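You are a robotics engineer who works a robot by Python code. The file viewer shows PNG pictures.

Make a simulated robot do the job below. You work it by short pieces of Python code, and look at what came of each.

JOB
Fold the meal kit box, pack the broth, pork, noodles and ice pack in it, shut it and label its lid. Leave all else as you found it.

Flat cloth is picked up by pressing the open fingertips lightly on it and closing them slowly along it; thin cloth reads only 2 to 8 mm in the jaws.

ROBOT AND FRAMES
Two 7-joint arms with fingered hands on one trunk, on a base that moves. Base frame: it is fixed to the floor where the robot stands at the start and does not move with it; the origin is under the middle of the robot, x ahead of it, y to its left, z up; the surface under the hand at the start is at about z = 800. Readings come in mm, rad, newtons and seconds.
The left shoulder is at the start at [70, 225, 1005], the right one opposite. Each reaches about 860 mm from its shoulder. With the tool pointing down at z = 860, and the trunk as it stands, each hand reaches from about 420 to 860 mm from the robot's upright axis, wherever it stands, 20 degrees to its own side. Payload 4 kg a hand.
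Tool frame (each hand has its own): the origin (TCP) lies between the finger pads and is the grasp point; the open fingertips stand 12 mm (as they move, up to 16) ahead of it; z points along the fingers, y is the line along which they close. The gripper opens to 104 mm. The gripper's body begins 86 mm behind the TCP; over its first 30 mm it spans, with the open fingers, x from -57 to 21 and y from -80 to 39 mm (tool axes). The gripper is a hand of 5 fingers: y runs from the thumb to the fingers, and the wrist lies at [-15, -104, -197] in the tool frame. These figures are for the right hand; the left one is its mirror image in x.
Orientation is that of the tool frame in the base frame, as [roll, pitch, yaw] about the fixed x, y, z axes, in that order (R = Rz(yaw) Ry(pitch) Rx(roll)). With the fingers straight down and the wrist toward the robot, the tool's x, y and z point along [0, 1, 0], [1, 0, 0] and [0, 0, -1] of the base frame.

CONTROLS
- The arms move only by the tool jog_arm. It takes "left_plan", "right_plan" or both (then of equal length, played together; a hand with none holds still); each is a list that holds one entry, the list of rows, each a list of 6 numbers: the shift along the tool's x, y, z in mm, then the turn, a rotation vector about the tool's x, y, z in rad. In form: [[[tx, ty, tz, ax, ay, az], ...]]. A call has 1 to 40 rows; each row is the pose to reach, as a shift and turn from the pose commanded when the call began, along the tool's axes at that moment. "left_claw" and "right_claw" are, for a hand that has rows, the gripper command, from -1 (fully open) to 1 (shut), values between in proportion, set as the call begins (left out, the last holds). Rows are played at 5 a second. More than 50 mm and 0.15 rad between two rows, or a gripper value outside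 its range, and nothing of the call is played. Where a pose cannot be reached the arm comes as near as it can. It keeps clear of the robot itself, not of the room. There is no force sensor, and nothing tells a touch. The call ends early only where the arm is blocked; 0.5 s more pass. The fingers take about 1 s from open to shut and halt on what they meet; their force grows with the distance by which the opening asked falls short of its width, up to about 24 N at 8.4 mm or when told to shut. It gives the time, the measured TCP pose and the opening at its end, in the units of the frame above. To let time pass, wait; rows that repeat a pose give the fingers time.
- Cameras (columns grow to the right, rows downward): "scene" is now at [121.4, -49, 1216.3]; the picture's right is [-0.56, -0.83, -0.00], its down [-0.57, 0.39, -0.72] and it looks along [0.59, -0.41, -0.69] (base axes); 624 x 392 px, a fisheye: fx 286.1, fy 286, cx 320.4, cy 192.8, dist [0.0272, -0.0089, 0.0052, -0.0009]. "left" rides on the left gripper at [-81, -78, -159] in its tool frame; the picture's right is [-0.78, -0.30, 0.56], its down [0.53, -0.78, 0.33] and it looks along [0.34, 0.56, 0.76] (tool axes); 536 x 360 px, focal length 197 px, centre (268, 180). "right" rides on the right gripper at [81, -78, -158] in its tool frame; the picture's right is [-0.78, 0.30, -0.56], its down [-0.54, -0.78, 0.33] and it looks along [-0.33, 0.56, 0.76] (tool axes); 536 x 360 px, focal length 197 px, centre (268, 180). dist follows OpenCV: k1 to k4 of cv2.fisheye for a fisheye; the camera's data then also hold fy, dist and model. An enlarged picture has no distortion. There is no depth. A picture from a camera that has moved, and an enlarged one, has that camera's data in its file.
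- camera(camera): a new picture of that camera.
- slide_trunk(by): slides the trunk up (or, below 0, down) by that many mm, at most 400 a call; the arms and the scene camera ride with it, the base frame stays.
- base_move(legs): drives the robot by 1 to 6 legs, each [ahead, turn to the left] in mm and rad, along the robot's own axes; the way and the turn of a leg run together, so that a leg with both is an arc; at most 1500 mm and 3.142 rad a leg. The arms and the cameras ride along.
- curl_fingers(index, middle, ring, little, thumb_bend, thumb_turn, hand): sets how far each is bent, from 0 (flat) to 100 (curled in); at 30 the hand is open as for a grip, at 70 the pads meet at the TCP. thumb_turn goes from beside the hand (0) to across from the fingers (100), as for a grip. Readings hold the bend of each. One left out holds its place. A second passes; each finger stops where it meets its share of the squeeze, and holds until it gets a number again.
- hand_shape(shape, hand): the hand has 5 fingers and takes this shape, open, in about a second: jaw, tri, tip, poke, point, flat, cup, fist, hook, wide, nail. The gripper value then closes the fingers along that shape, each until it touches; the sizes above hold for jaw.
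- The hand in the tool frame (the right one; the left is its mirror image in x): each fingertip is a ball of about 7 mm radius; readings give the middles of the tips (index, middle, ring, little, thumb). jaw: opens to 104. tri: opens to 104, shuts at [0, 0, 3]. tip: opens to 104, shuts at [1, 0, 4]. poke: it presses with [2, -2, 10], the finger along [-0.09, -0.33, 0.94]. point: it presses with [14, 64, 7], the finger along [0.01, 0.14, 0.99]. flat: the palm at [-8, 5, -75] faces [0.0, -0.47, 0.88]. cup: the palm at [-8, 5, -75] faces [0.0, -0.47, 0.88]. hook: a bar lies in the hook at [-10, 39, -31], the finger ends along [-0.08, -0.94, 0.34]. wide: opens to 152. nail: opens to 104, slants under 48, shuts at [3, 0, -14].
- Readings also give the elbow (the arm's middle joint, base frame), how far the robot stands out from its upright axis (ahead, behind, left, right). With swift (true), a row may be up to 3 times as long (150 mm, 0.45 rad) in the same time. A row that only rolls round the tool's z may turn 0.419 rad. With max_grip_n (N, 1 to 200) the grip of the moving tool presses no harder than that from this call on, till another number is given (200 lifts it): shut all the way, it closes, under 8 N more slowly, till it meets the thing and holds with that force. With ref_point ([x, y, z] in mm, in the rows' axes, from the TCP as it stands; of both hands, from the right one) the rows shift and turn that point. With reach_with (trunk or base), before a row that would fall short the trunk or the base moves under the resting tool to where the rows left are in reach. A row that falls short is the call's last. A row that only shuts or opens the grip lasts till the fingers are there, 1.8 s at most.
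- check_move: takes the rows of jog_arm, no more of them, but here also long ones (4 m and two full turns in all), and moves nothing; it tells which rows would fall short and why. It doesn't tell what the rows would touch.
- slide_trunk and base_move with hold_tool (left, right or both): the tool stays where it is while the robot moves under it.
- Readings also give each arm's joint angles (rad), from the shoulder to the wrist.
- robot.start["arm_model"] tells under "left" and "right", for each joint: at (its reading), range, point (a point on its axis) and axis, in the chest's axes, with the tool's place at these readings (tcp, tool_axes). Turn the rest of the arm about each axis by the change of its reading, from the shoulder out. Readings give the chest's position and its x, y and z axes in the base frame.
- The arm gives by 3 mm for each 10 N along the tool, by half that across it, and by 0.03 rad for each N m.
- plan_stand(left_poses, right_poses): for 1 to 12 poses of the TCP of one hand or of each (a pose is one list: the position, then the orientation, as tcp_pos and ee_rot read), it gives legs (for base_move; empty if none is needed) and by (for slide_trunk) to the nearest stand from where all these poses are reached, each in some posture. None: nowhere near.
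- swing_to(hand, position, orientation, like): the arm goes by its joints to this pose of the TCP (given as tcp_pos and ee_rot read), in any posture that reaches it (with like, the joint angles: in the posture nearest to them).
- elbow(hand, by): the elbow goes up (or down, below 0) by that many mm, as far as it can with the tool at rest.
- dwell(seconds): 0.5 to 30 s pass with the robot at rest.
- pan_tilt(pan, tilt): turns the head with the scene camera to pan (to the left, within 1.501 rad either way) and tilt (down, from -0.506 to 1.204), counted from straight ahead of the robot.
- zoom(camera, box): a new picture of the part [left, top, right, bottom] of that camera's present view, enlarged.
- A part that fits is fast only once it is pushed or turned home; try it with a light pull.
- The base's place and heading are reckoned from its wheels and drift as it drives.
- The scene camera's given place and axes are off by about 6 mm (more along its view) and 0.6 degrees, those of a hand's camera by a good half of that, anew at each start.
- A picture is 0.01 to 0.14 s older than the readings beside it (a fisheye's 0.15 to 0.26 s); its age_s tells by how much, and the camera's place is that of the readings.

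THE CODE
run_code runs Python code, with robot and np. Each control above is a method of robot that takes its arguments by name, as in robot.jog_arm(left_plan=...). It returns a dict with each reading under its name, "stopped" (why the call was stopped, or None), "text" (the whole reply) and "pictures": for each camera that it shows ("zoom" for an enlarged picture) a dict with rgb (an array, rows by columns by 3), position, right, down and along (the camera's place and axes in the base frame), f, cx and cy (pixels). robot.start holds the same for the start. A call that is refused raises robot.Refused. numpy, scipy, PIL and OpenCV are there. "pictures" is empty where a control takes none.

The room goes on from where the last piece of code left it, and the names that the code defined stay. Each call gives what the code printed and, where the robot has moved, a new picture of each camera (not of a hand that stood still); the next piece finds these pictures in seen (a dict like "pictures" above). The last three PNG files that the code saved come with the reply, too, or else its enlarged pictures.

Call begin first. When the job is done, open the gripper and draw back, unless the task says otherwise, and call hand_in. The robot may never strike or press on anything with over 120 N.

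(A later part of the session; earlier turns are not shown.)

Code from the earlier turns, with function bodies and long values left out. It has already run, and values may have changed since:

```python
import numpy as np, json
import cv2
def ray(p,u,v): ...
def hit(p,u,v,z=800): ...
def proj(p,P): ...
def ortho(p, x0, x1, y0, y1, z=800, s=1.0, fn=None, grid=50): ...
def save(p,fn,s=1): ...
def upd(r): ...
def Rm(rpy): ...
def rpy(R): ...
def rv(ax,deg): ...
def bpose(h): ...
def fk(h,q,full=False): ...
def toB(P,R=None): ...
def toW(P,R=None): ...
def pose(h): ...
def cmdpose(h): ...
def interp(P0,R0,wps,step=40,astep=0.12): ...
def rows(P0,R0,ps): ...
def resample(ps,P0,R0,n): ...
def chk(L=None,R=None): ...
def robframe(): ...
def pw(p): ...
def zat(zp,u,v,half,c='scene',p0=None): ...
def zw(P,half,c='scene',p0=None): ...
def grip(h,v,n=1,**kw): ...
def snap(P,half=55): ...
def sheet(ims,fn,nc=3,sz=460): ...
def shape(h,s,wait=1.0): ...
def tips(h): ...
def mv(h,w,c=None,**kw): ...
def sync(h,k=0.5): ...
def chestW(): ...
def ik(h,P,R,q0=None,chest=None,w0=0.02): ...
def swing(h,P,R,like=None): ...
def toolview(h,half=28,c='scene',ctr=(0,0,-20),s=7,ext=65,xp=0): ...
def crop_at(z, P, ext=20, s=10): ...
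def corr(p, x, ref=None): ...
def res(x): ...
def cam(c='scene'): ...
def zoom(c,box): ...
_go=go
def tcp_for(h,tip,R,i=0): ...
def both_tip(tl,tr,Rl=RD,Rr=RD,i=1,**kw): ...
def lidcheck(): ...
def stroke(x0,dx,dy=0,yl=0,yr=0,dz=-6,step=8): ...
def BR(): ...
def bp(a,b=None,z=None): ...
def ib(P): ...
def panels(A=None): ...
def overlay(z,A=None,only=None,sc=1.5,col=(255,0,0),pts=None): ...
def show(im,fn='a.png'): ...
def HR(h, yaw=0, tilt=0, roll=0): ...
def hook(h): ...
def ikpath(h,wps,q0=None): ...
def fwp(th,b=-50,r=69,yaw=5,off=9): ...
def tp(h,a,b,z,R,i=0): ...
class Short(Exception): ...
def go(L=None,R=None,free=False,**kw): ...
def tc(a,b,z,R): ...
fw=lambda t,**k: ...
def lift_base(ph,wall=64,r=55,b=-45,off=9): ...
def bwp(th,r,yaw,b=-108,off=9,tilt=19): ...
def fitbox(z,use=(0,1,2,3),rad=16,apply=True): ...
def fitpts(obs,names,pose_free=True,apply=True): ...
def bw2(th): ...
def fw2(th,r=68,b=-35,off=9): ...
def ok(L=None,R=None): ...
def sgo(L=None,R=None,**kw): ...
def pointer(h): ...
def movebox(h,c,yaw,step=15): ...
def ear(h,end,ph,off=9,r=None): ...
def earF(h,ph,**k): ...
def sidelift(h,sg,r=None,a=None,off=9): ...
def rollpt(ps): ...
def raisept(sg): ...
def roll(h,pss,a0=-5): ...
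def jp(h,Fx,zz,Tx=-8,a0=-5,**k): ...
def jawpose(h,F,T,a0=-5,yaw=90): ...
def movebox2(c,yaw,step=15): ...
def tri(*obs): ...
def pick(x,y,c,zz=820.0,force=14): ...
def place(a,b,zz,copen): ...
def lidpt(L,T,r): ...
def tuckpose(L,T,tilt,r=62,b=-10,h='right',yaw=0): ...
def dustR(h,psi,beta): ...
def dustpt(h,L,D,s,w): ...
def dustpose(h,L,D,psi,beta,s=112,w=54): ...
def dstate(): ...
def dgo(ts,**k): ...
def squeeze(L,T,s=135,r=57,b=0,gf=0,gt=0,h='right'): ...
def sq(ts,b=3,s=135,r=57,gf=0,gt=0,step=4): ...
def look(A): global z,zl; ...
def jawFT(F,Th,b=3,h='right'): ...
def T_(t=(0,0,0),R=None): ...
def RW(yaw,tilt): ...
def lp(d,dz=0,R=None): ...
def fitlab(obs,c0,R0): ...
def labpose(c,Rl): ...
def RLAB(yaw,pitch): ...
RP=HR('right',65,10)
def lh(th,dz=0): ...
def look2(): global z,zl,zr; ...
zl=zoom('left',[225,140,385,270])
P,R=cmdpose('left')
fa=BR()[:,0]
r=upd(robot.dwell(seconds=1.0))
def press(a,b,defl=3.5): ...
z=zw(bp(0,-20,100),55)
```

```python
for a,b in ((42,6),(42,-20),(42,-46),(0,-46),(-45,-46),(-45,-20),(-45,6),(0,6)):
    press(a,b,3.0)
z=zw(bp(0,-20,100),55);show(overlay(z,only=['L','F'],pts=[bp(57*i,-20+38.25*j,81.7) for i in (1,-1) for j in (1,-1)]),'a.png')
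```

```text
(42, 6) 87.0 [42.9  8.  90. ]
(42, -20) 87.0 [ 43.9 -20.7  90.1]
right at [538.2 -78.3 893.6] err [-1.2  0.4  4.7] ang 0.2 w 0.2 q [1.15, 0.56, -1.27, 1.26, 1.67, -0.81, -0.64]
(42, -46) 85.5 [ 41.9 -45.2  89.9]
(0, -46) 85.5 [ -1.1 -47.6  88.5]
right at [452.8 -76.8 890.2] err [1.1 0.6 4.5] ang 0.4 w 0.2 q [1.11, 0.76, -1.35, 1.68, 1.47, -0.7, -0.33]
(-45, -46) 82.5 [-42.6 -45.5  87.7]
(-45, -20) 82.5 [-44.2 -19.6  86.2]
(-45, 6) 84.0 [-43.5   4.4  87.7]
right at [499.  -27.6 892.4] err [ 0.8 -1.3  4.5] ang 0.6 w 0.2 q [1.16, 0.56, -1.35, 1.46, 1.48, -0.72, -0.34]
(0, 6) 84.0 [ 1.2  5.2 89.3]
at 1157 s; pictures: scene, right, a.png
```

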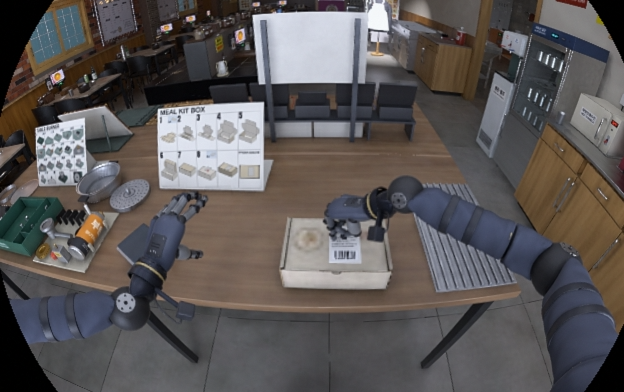

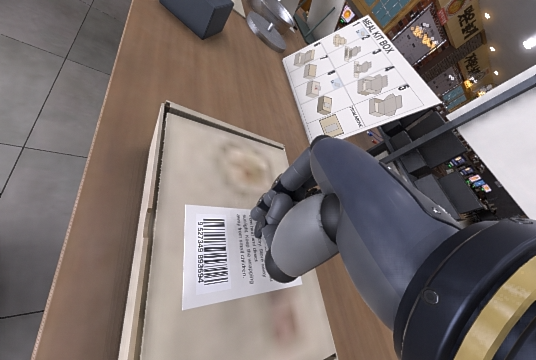

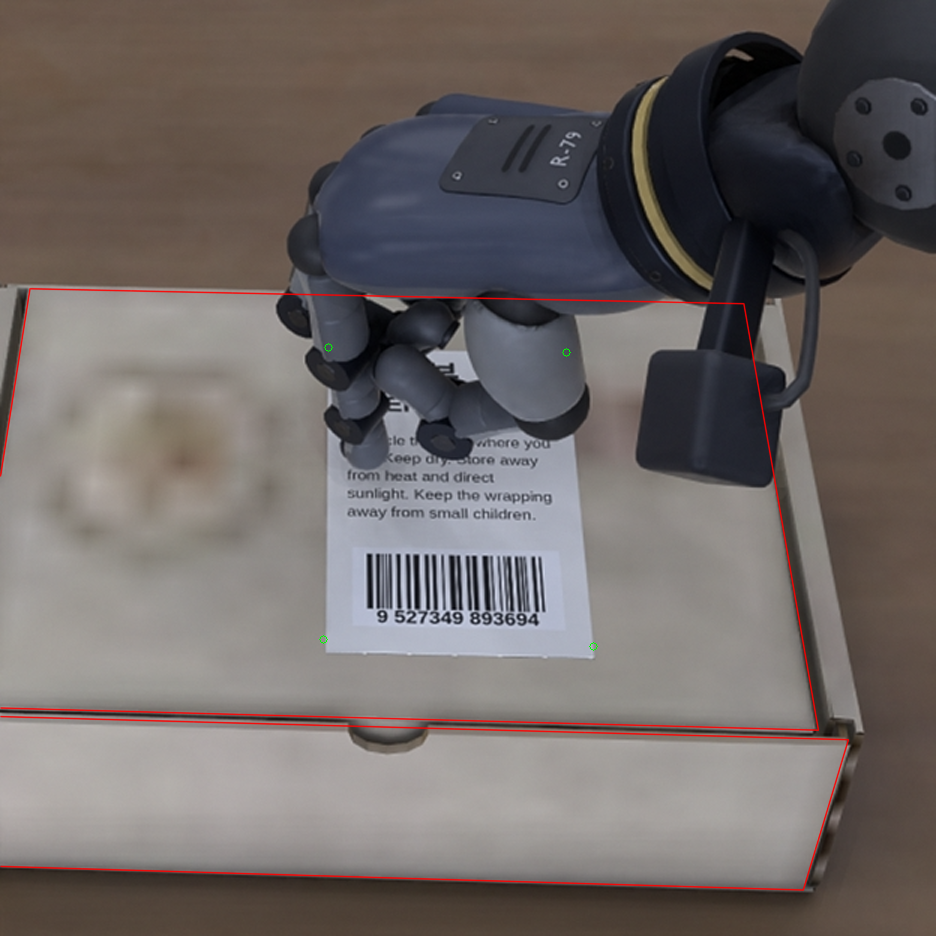

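```python
go(R=tp('right',0,-40,160,RP),step=15,quiet=True,free=True)
pointer('right')
RQ=HR('right',50,-8)
sgo(R=[tp('right',10,-20,150,RQ),tp('right',10,-20,104,RQ)],step=15,free=True)
print(ib(tips('right')))
z0=zw(bp(0,-20,100),55)
for zz in (96,92,90,88.5,87,85.5,84):
    go(R=tp('right',10,-20,zz,RQ),step=4,quiet=True)
    f=ib(tips('right'))[0];print(zz,f)
    if f[2]-zz>2.2: break
go(R=tp('right',-10,-20,zz-0.5,RQ),step=3,quiet=True);print(ib(tips('right'))[0])
go(R=tp('right',-10,-20,110,RQ),step=5,quiet=True)
go(R=tp('right',0,-130,170,RQ),step=20,quiet=True,free=True)
z=zw(bp(0,-20,100),55);show(overlay(z,only=['L','F'],pts=[bp(57*i,-20+38.25*j,81.7) for i in (1,-1) for j in (1,-1)]),'a.png')
```

```text
[[11.4, 96.0, -23.3], [-10.2, -7.6, -57.7], [-25.4, -10.4, -63.4], [-37.2, -10.5, -66.0], [18.9, 31.2, -27.8]] [0.0, 100.0, 100.0, 100.0, 98.0, 87.0]
right at [ 447.4 -132.3  894.1] err [-1.3 -0.5 -0.7] ang 0.1 w 50.4 q [1.27, 0.76, -1.46, 1.71, 1.29, -1.0, 0.12]
[[   8.7  -20.6  103.4]
 [ -37.6 -109.5  151.8]
 [ -27.2 -120.8  157.8]
 [ -18.  -128.2  160.3]
 [ -37.9  -64.5  116.9]]
96 [ 10.3 -21.   96.8]
92 [ 10.4 -19.4  92.9]
90 [  9.3 -18.5  91.4]
88.5 [  9.6 -19.4  89.1]
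87 [ 10.1 -19.1  86.9]
85.5 [ 11.2 -21.3  87.6]
84 [ 10.6 -19.   87. ]
[ -8.  -20.8  86.1]
at 1187 s; pictures: scene, right, a.png
```

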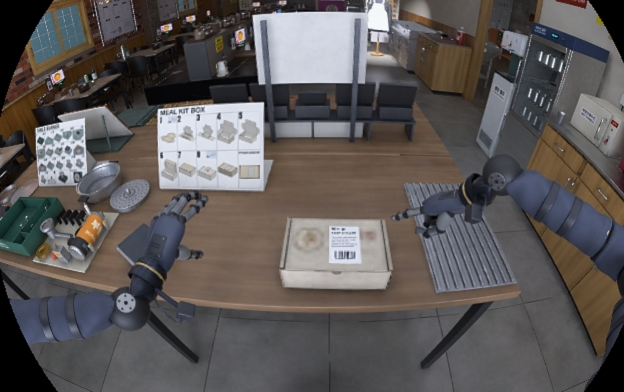

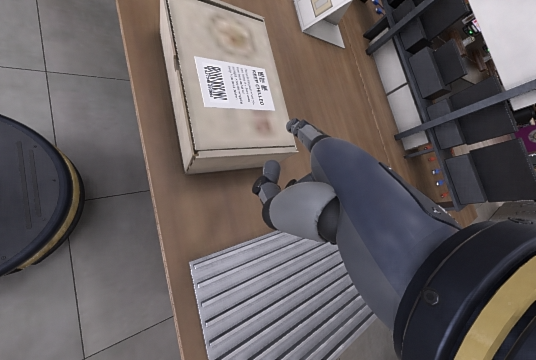

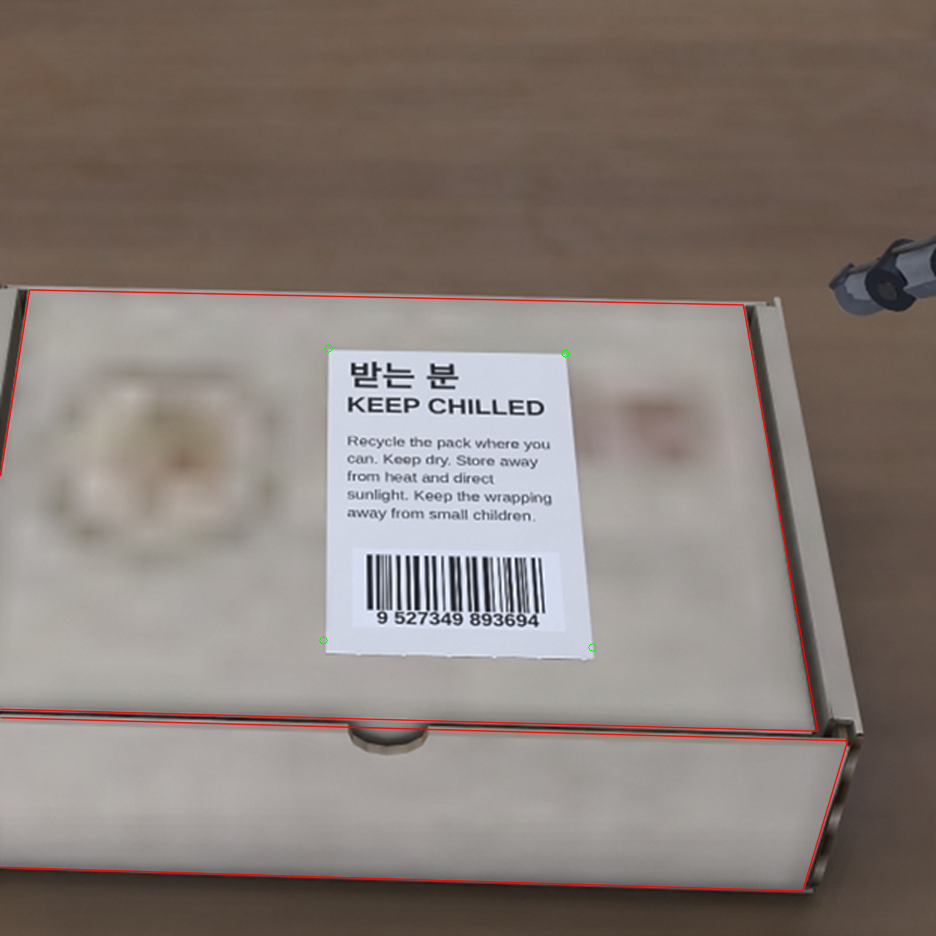

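```python
sgo(R=[([440,-300,1020],HR('right',45,5))],free=True)
shape('right','jaw',1.5);r=grip('right',-1,5)
r=upd(robot.dwell(seconds=15))
pr=cam('right');zr=zw(bp(0,0,45),110,'right',pr);show(cv2.resize(zr['rgb'],None,fx=2,fy=2,interpolation=cv2.INTER_CUBIC),'c.png')
z=zw(bp(0,0,60),62);show(cv2.resize(z['rgb'],None,fx=1.5,fy=1.5,interpolation=cv2.INTER_CUBIC),'a.png')
sgo(L=[([360,300,1100],RW(-25,50))],free=True)
pl=cam('left');zl=zw(bp(0,0,45),75,'left',pl);show(cv2.resize(zl['rgb'],None,fx=2,fy=2,interpolation=cv2.INTER_CUBIC),'b.png')
```

```text
right at [ 439.5 -300.7 1019.6] err [-0.5 -0.7 -0.4] ang 0.3 w 51.5 q [1.32, 1.27, -1.25, 1.81, 1.7, -0.95, -0.27]
left at [ 359.3  301.1 1101.1] err [-0.7  1.1  1.1] ang 0.2 w 97.7 q [1.27, 1.84, -1.53, 2.38, 2.03, 0.21, -0.57]
at 1216 s; pictures: scene, right, left, c.png, a.png, b.png
```

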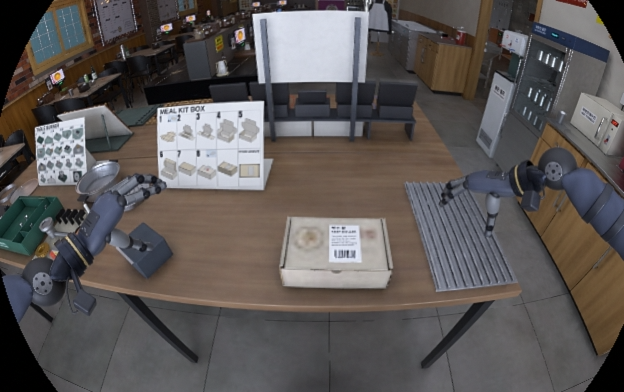

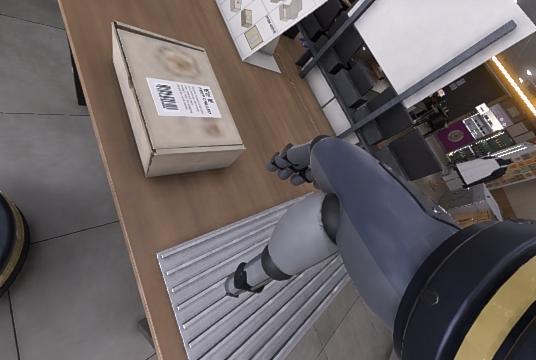

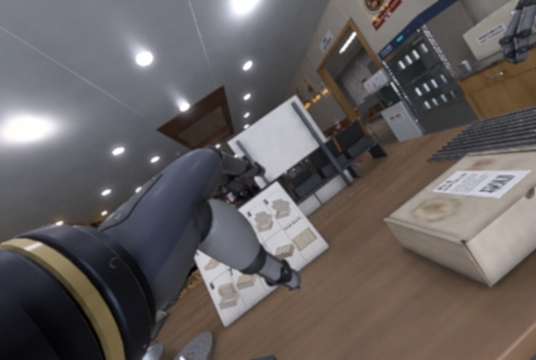

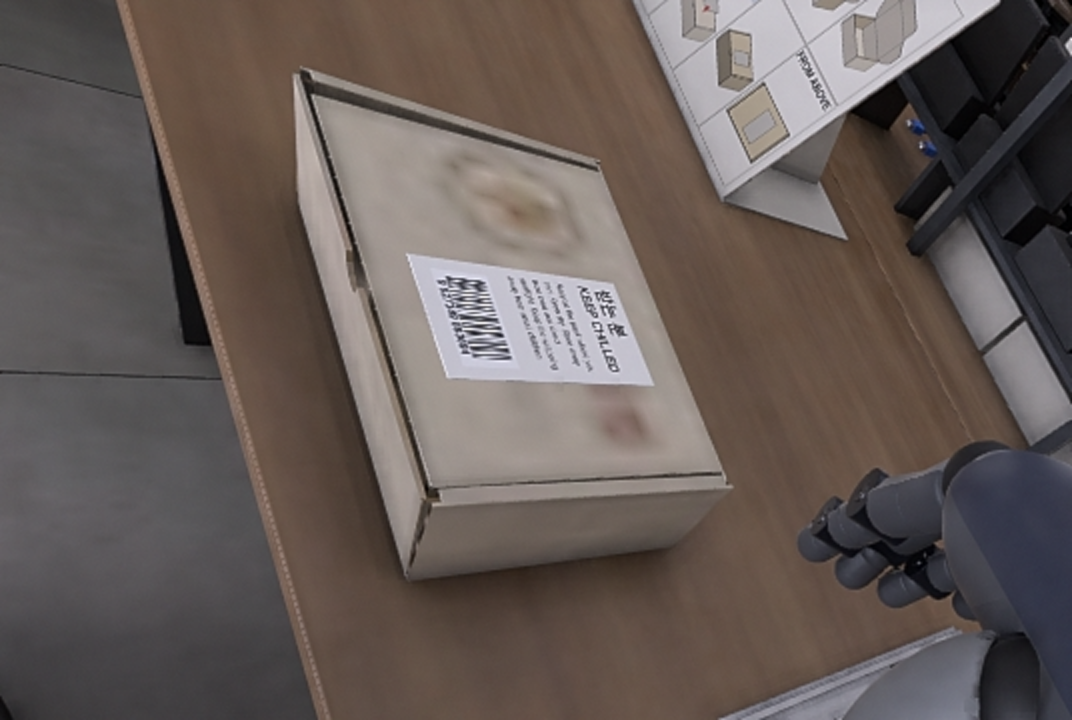

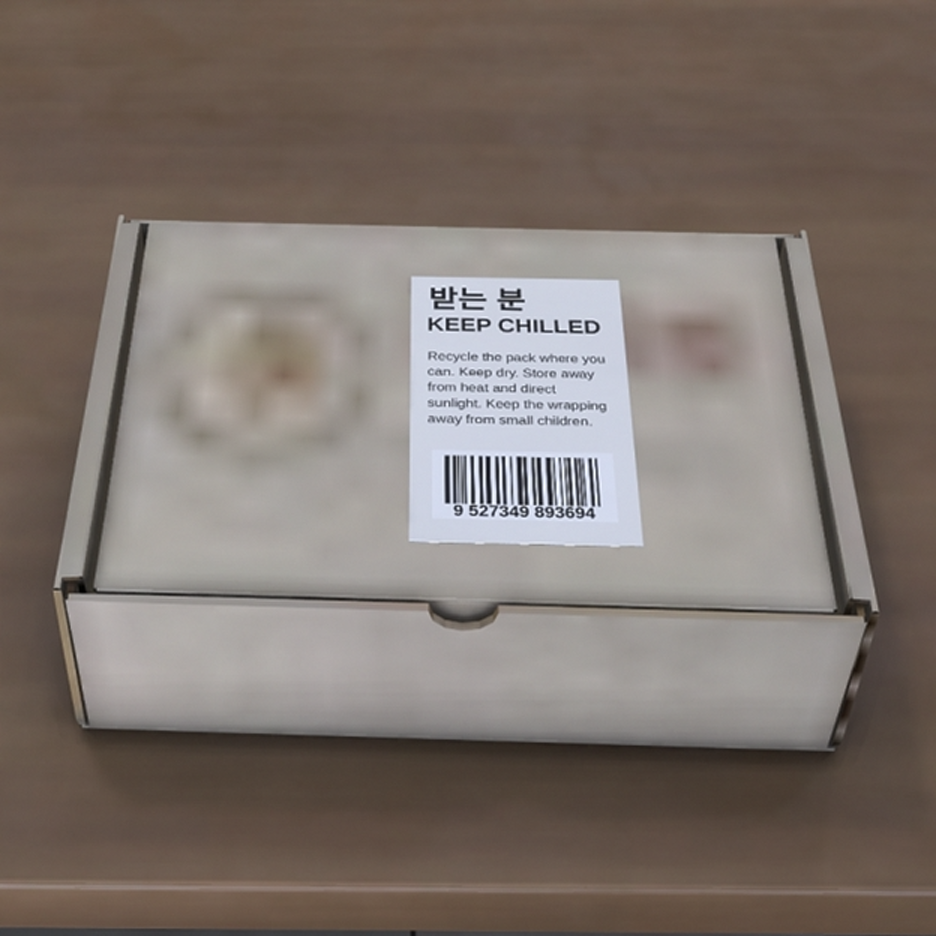

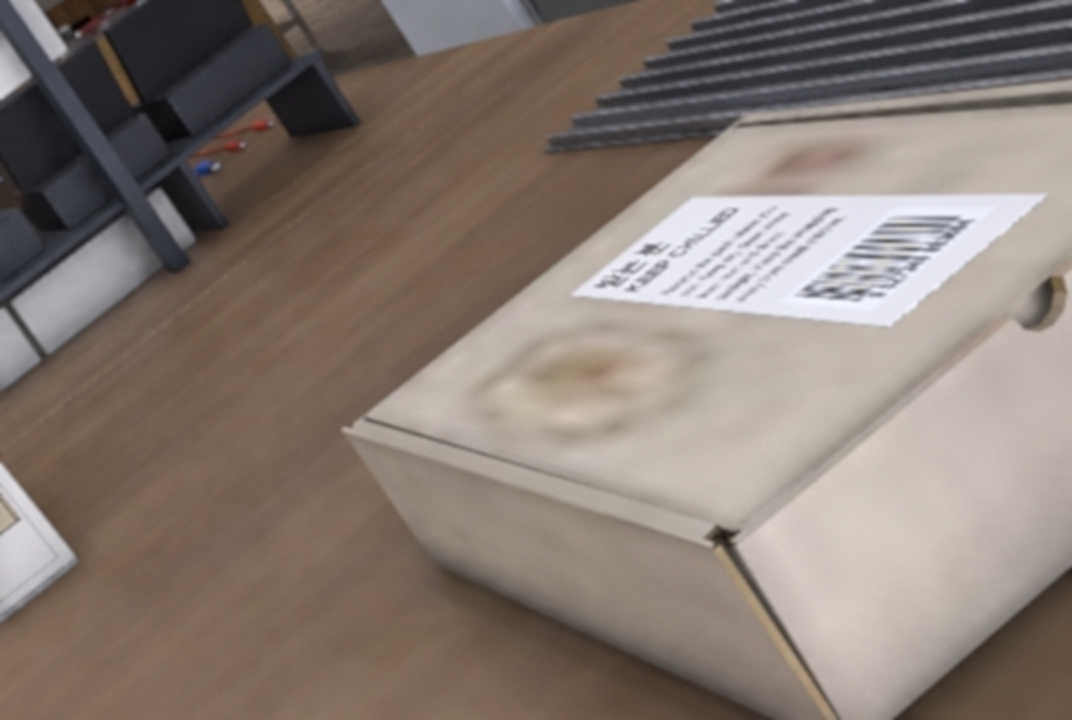

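```python
sgo(L=[([330,330,1180],RW(-30,45))],free=True)
r=upd(robot.pan_tilt(pan=0.7,tilt=0.7))
p=cam('scene');zz_=zw([470,530,860],45,p0=p)
show(overlay(zz_,only=[],pts=[np.array([406.2,492,799.5]),np.array([499.9,440.4,799.5])]),'a.png')
r=upd(robot.pan_tilt(pan=0.0,tilt=0.7))
print(r['left_grip_width'],r['right_grip_width'],pose('left')[0],pose('right')[0])
```

```text
left at [ 329.6  329.5 1178.7] err [-0.4 -0.5 -1.3] ang 0.5 w 97.7 q [1.72, 1.96, -1.5, 2.31, 2.13, -0.36, -0.46]
97.7 95.9 [ 330.   329.3 1178.5] [ 439.8 -300.9 1019.4]
at 1226 s; pictures: scene, left, a.png
```

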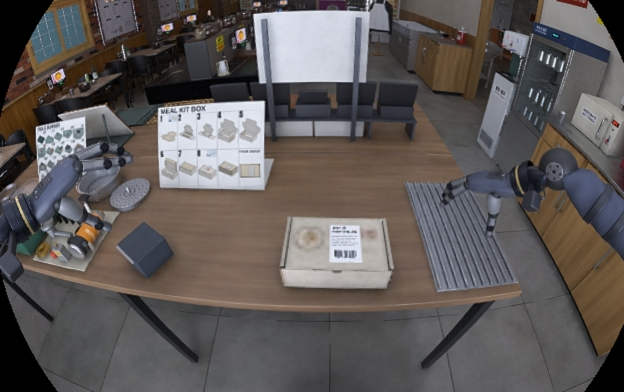

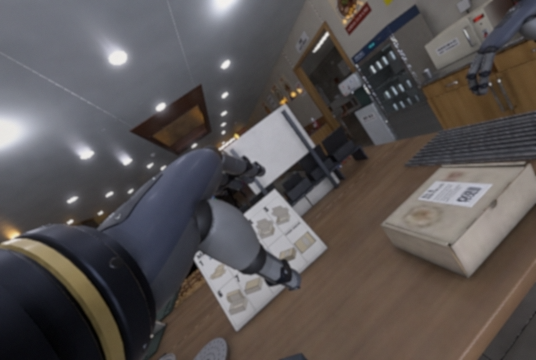

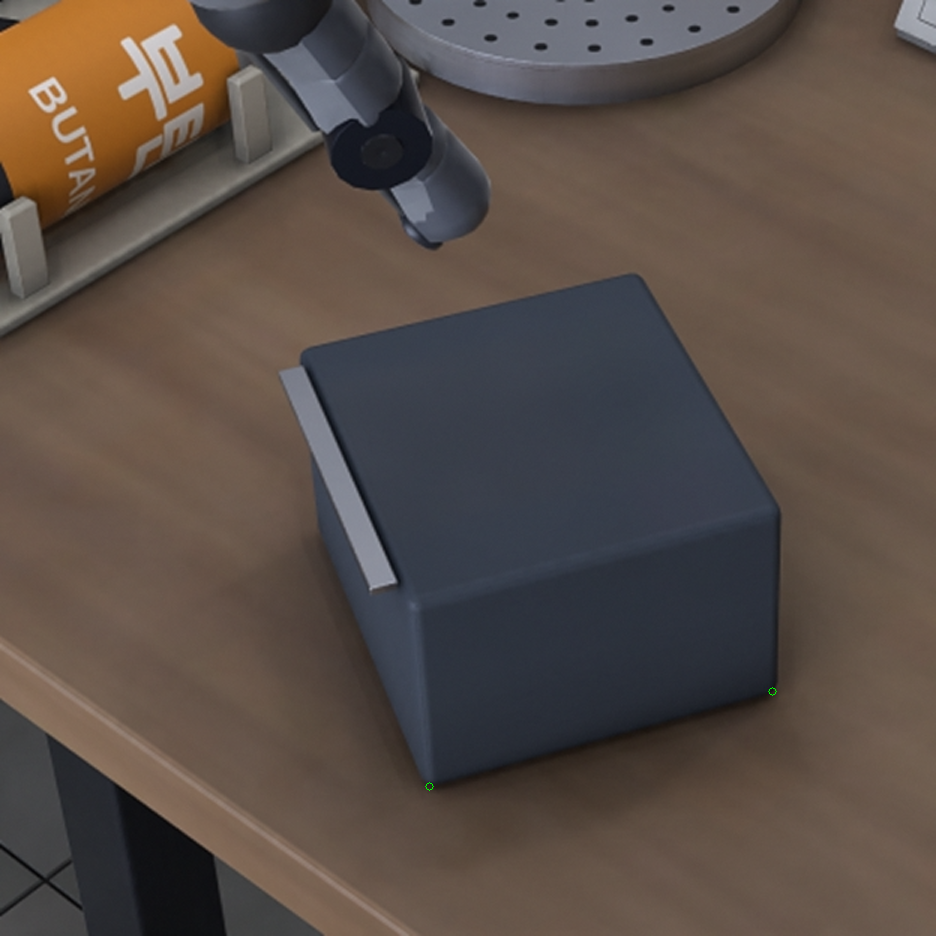

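Request:
hand_in()

```text
Handed in.
```

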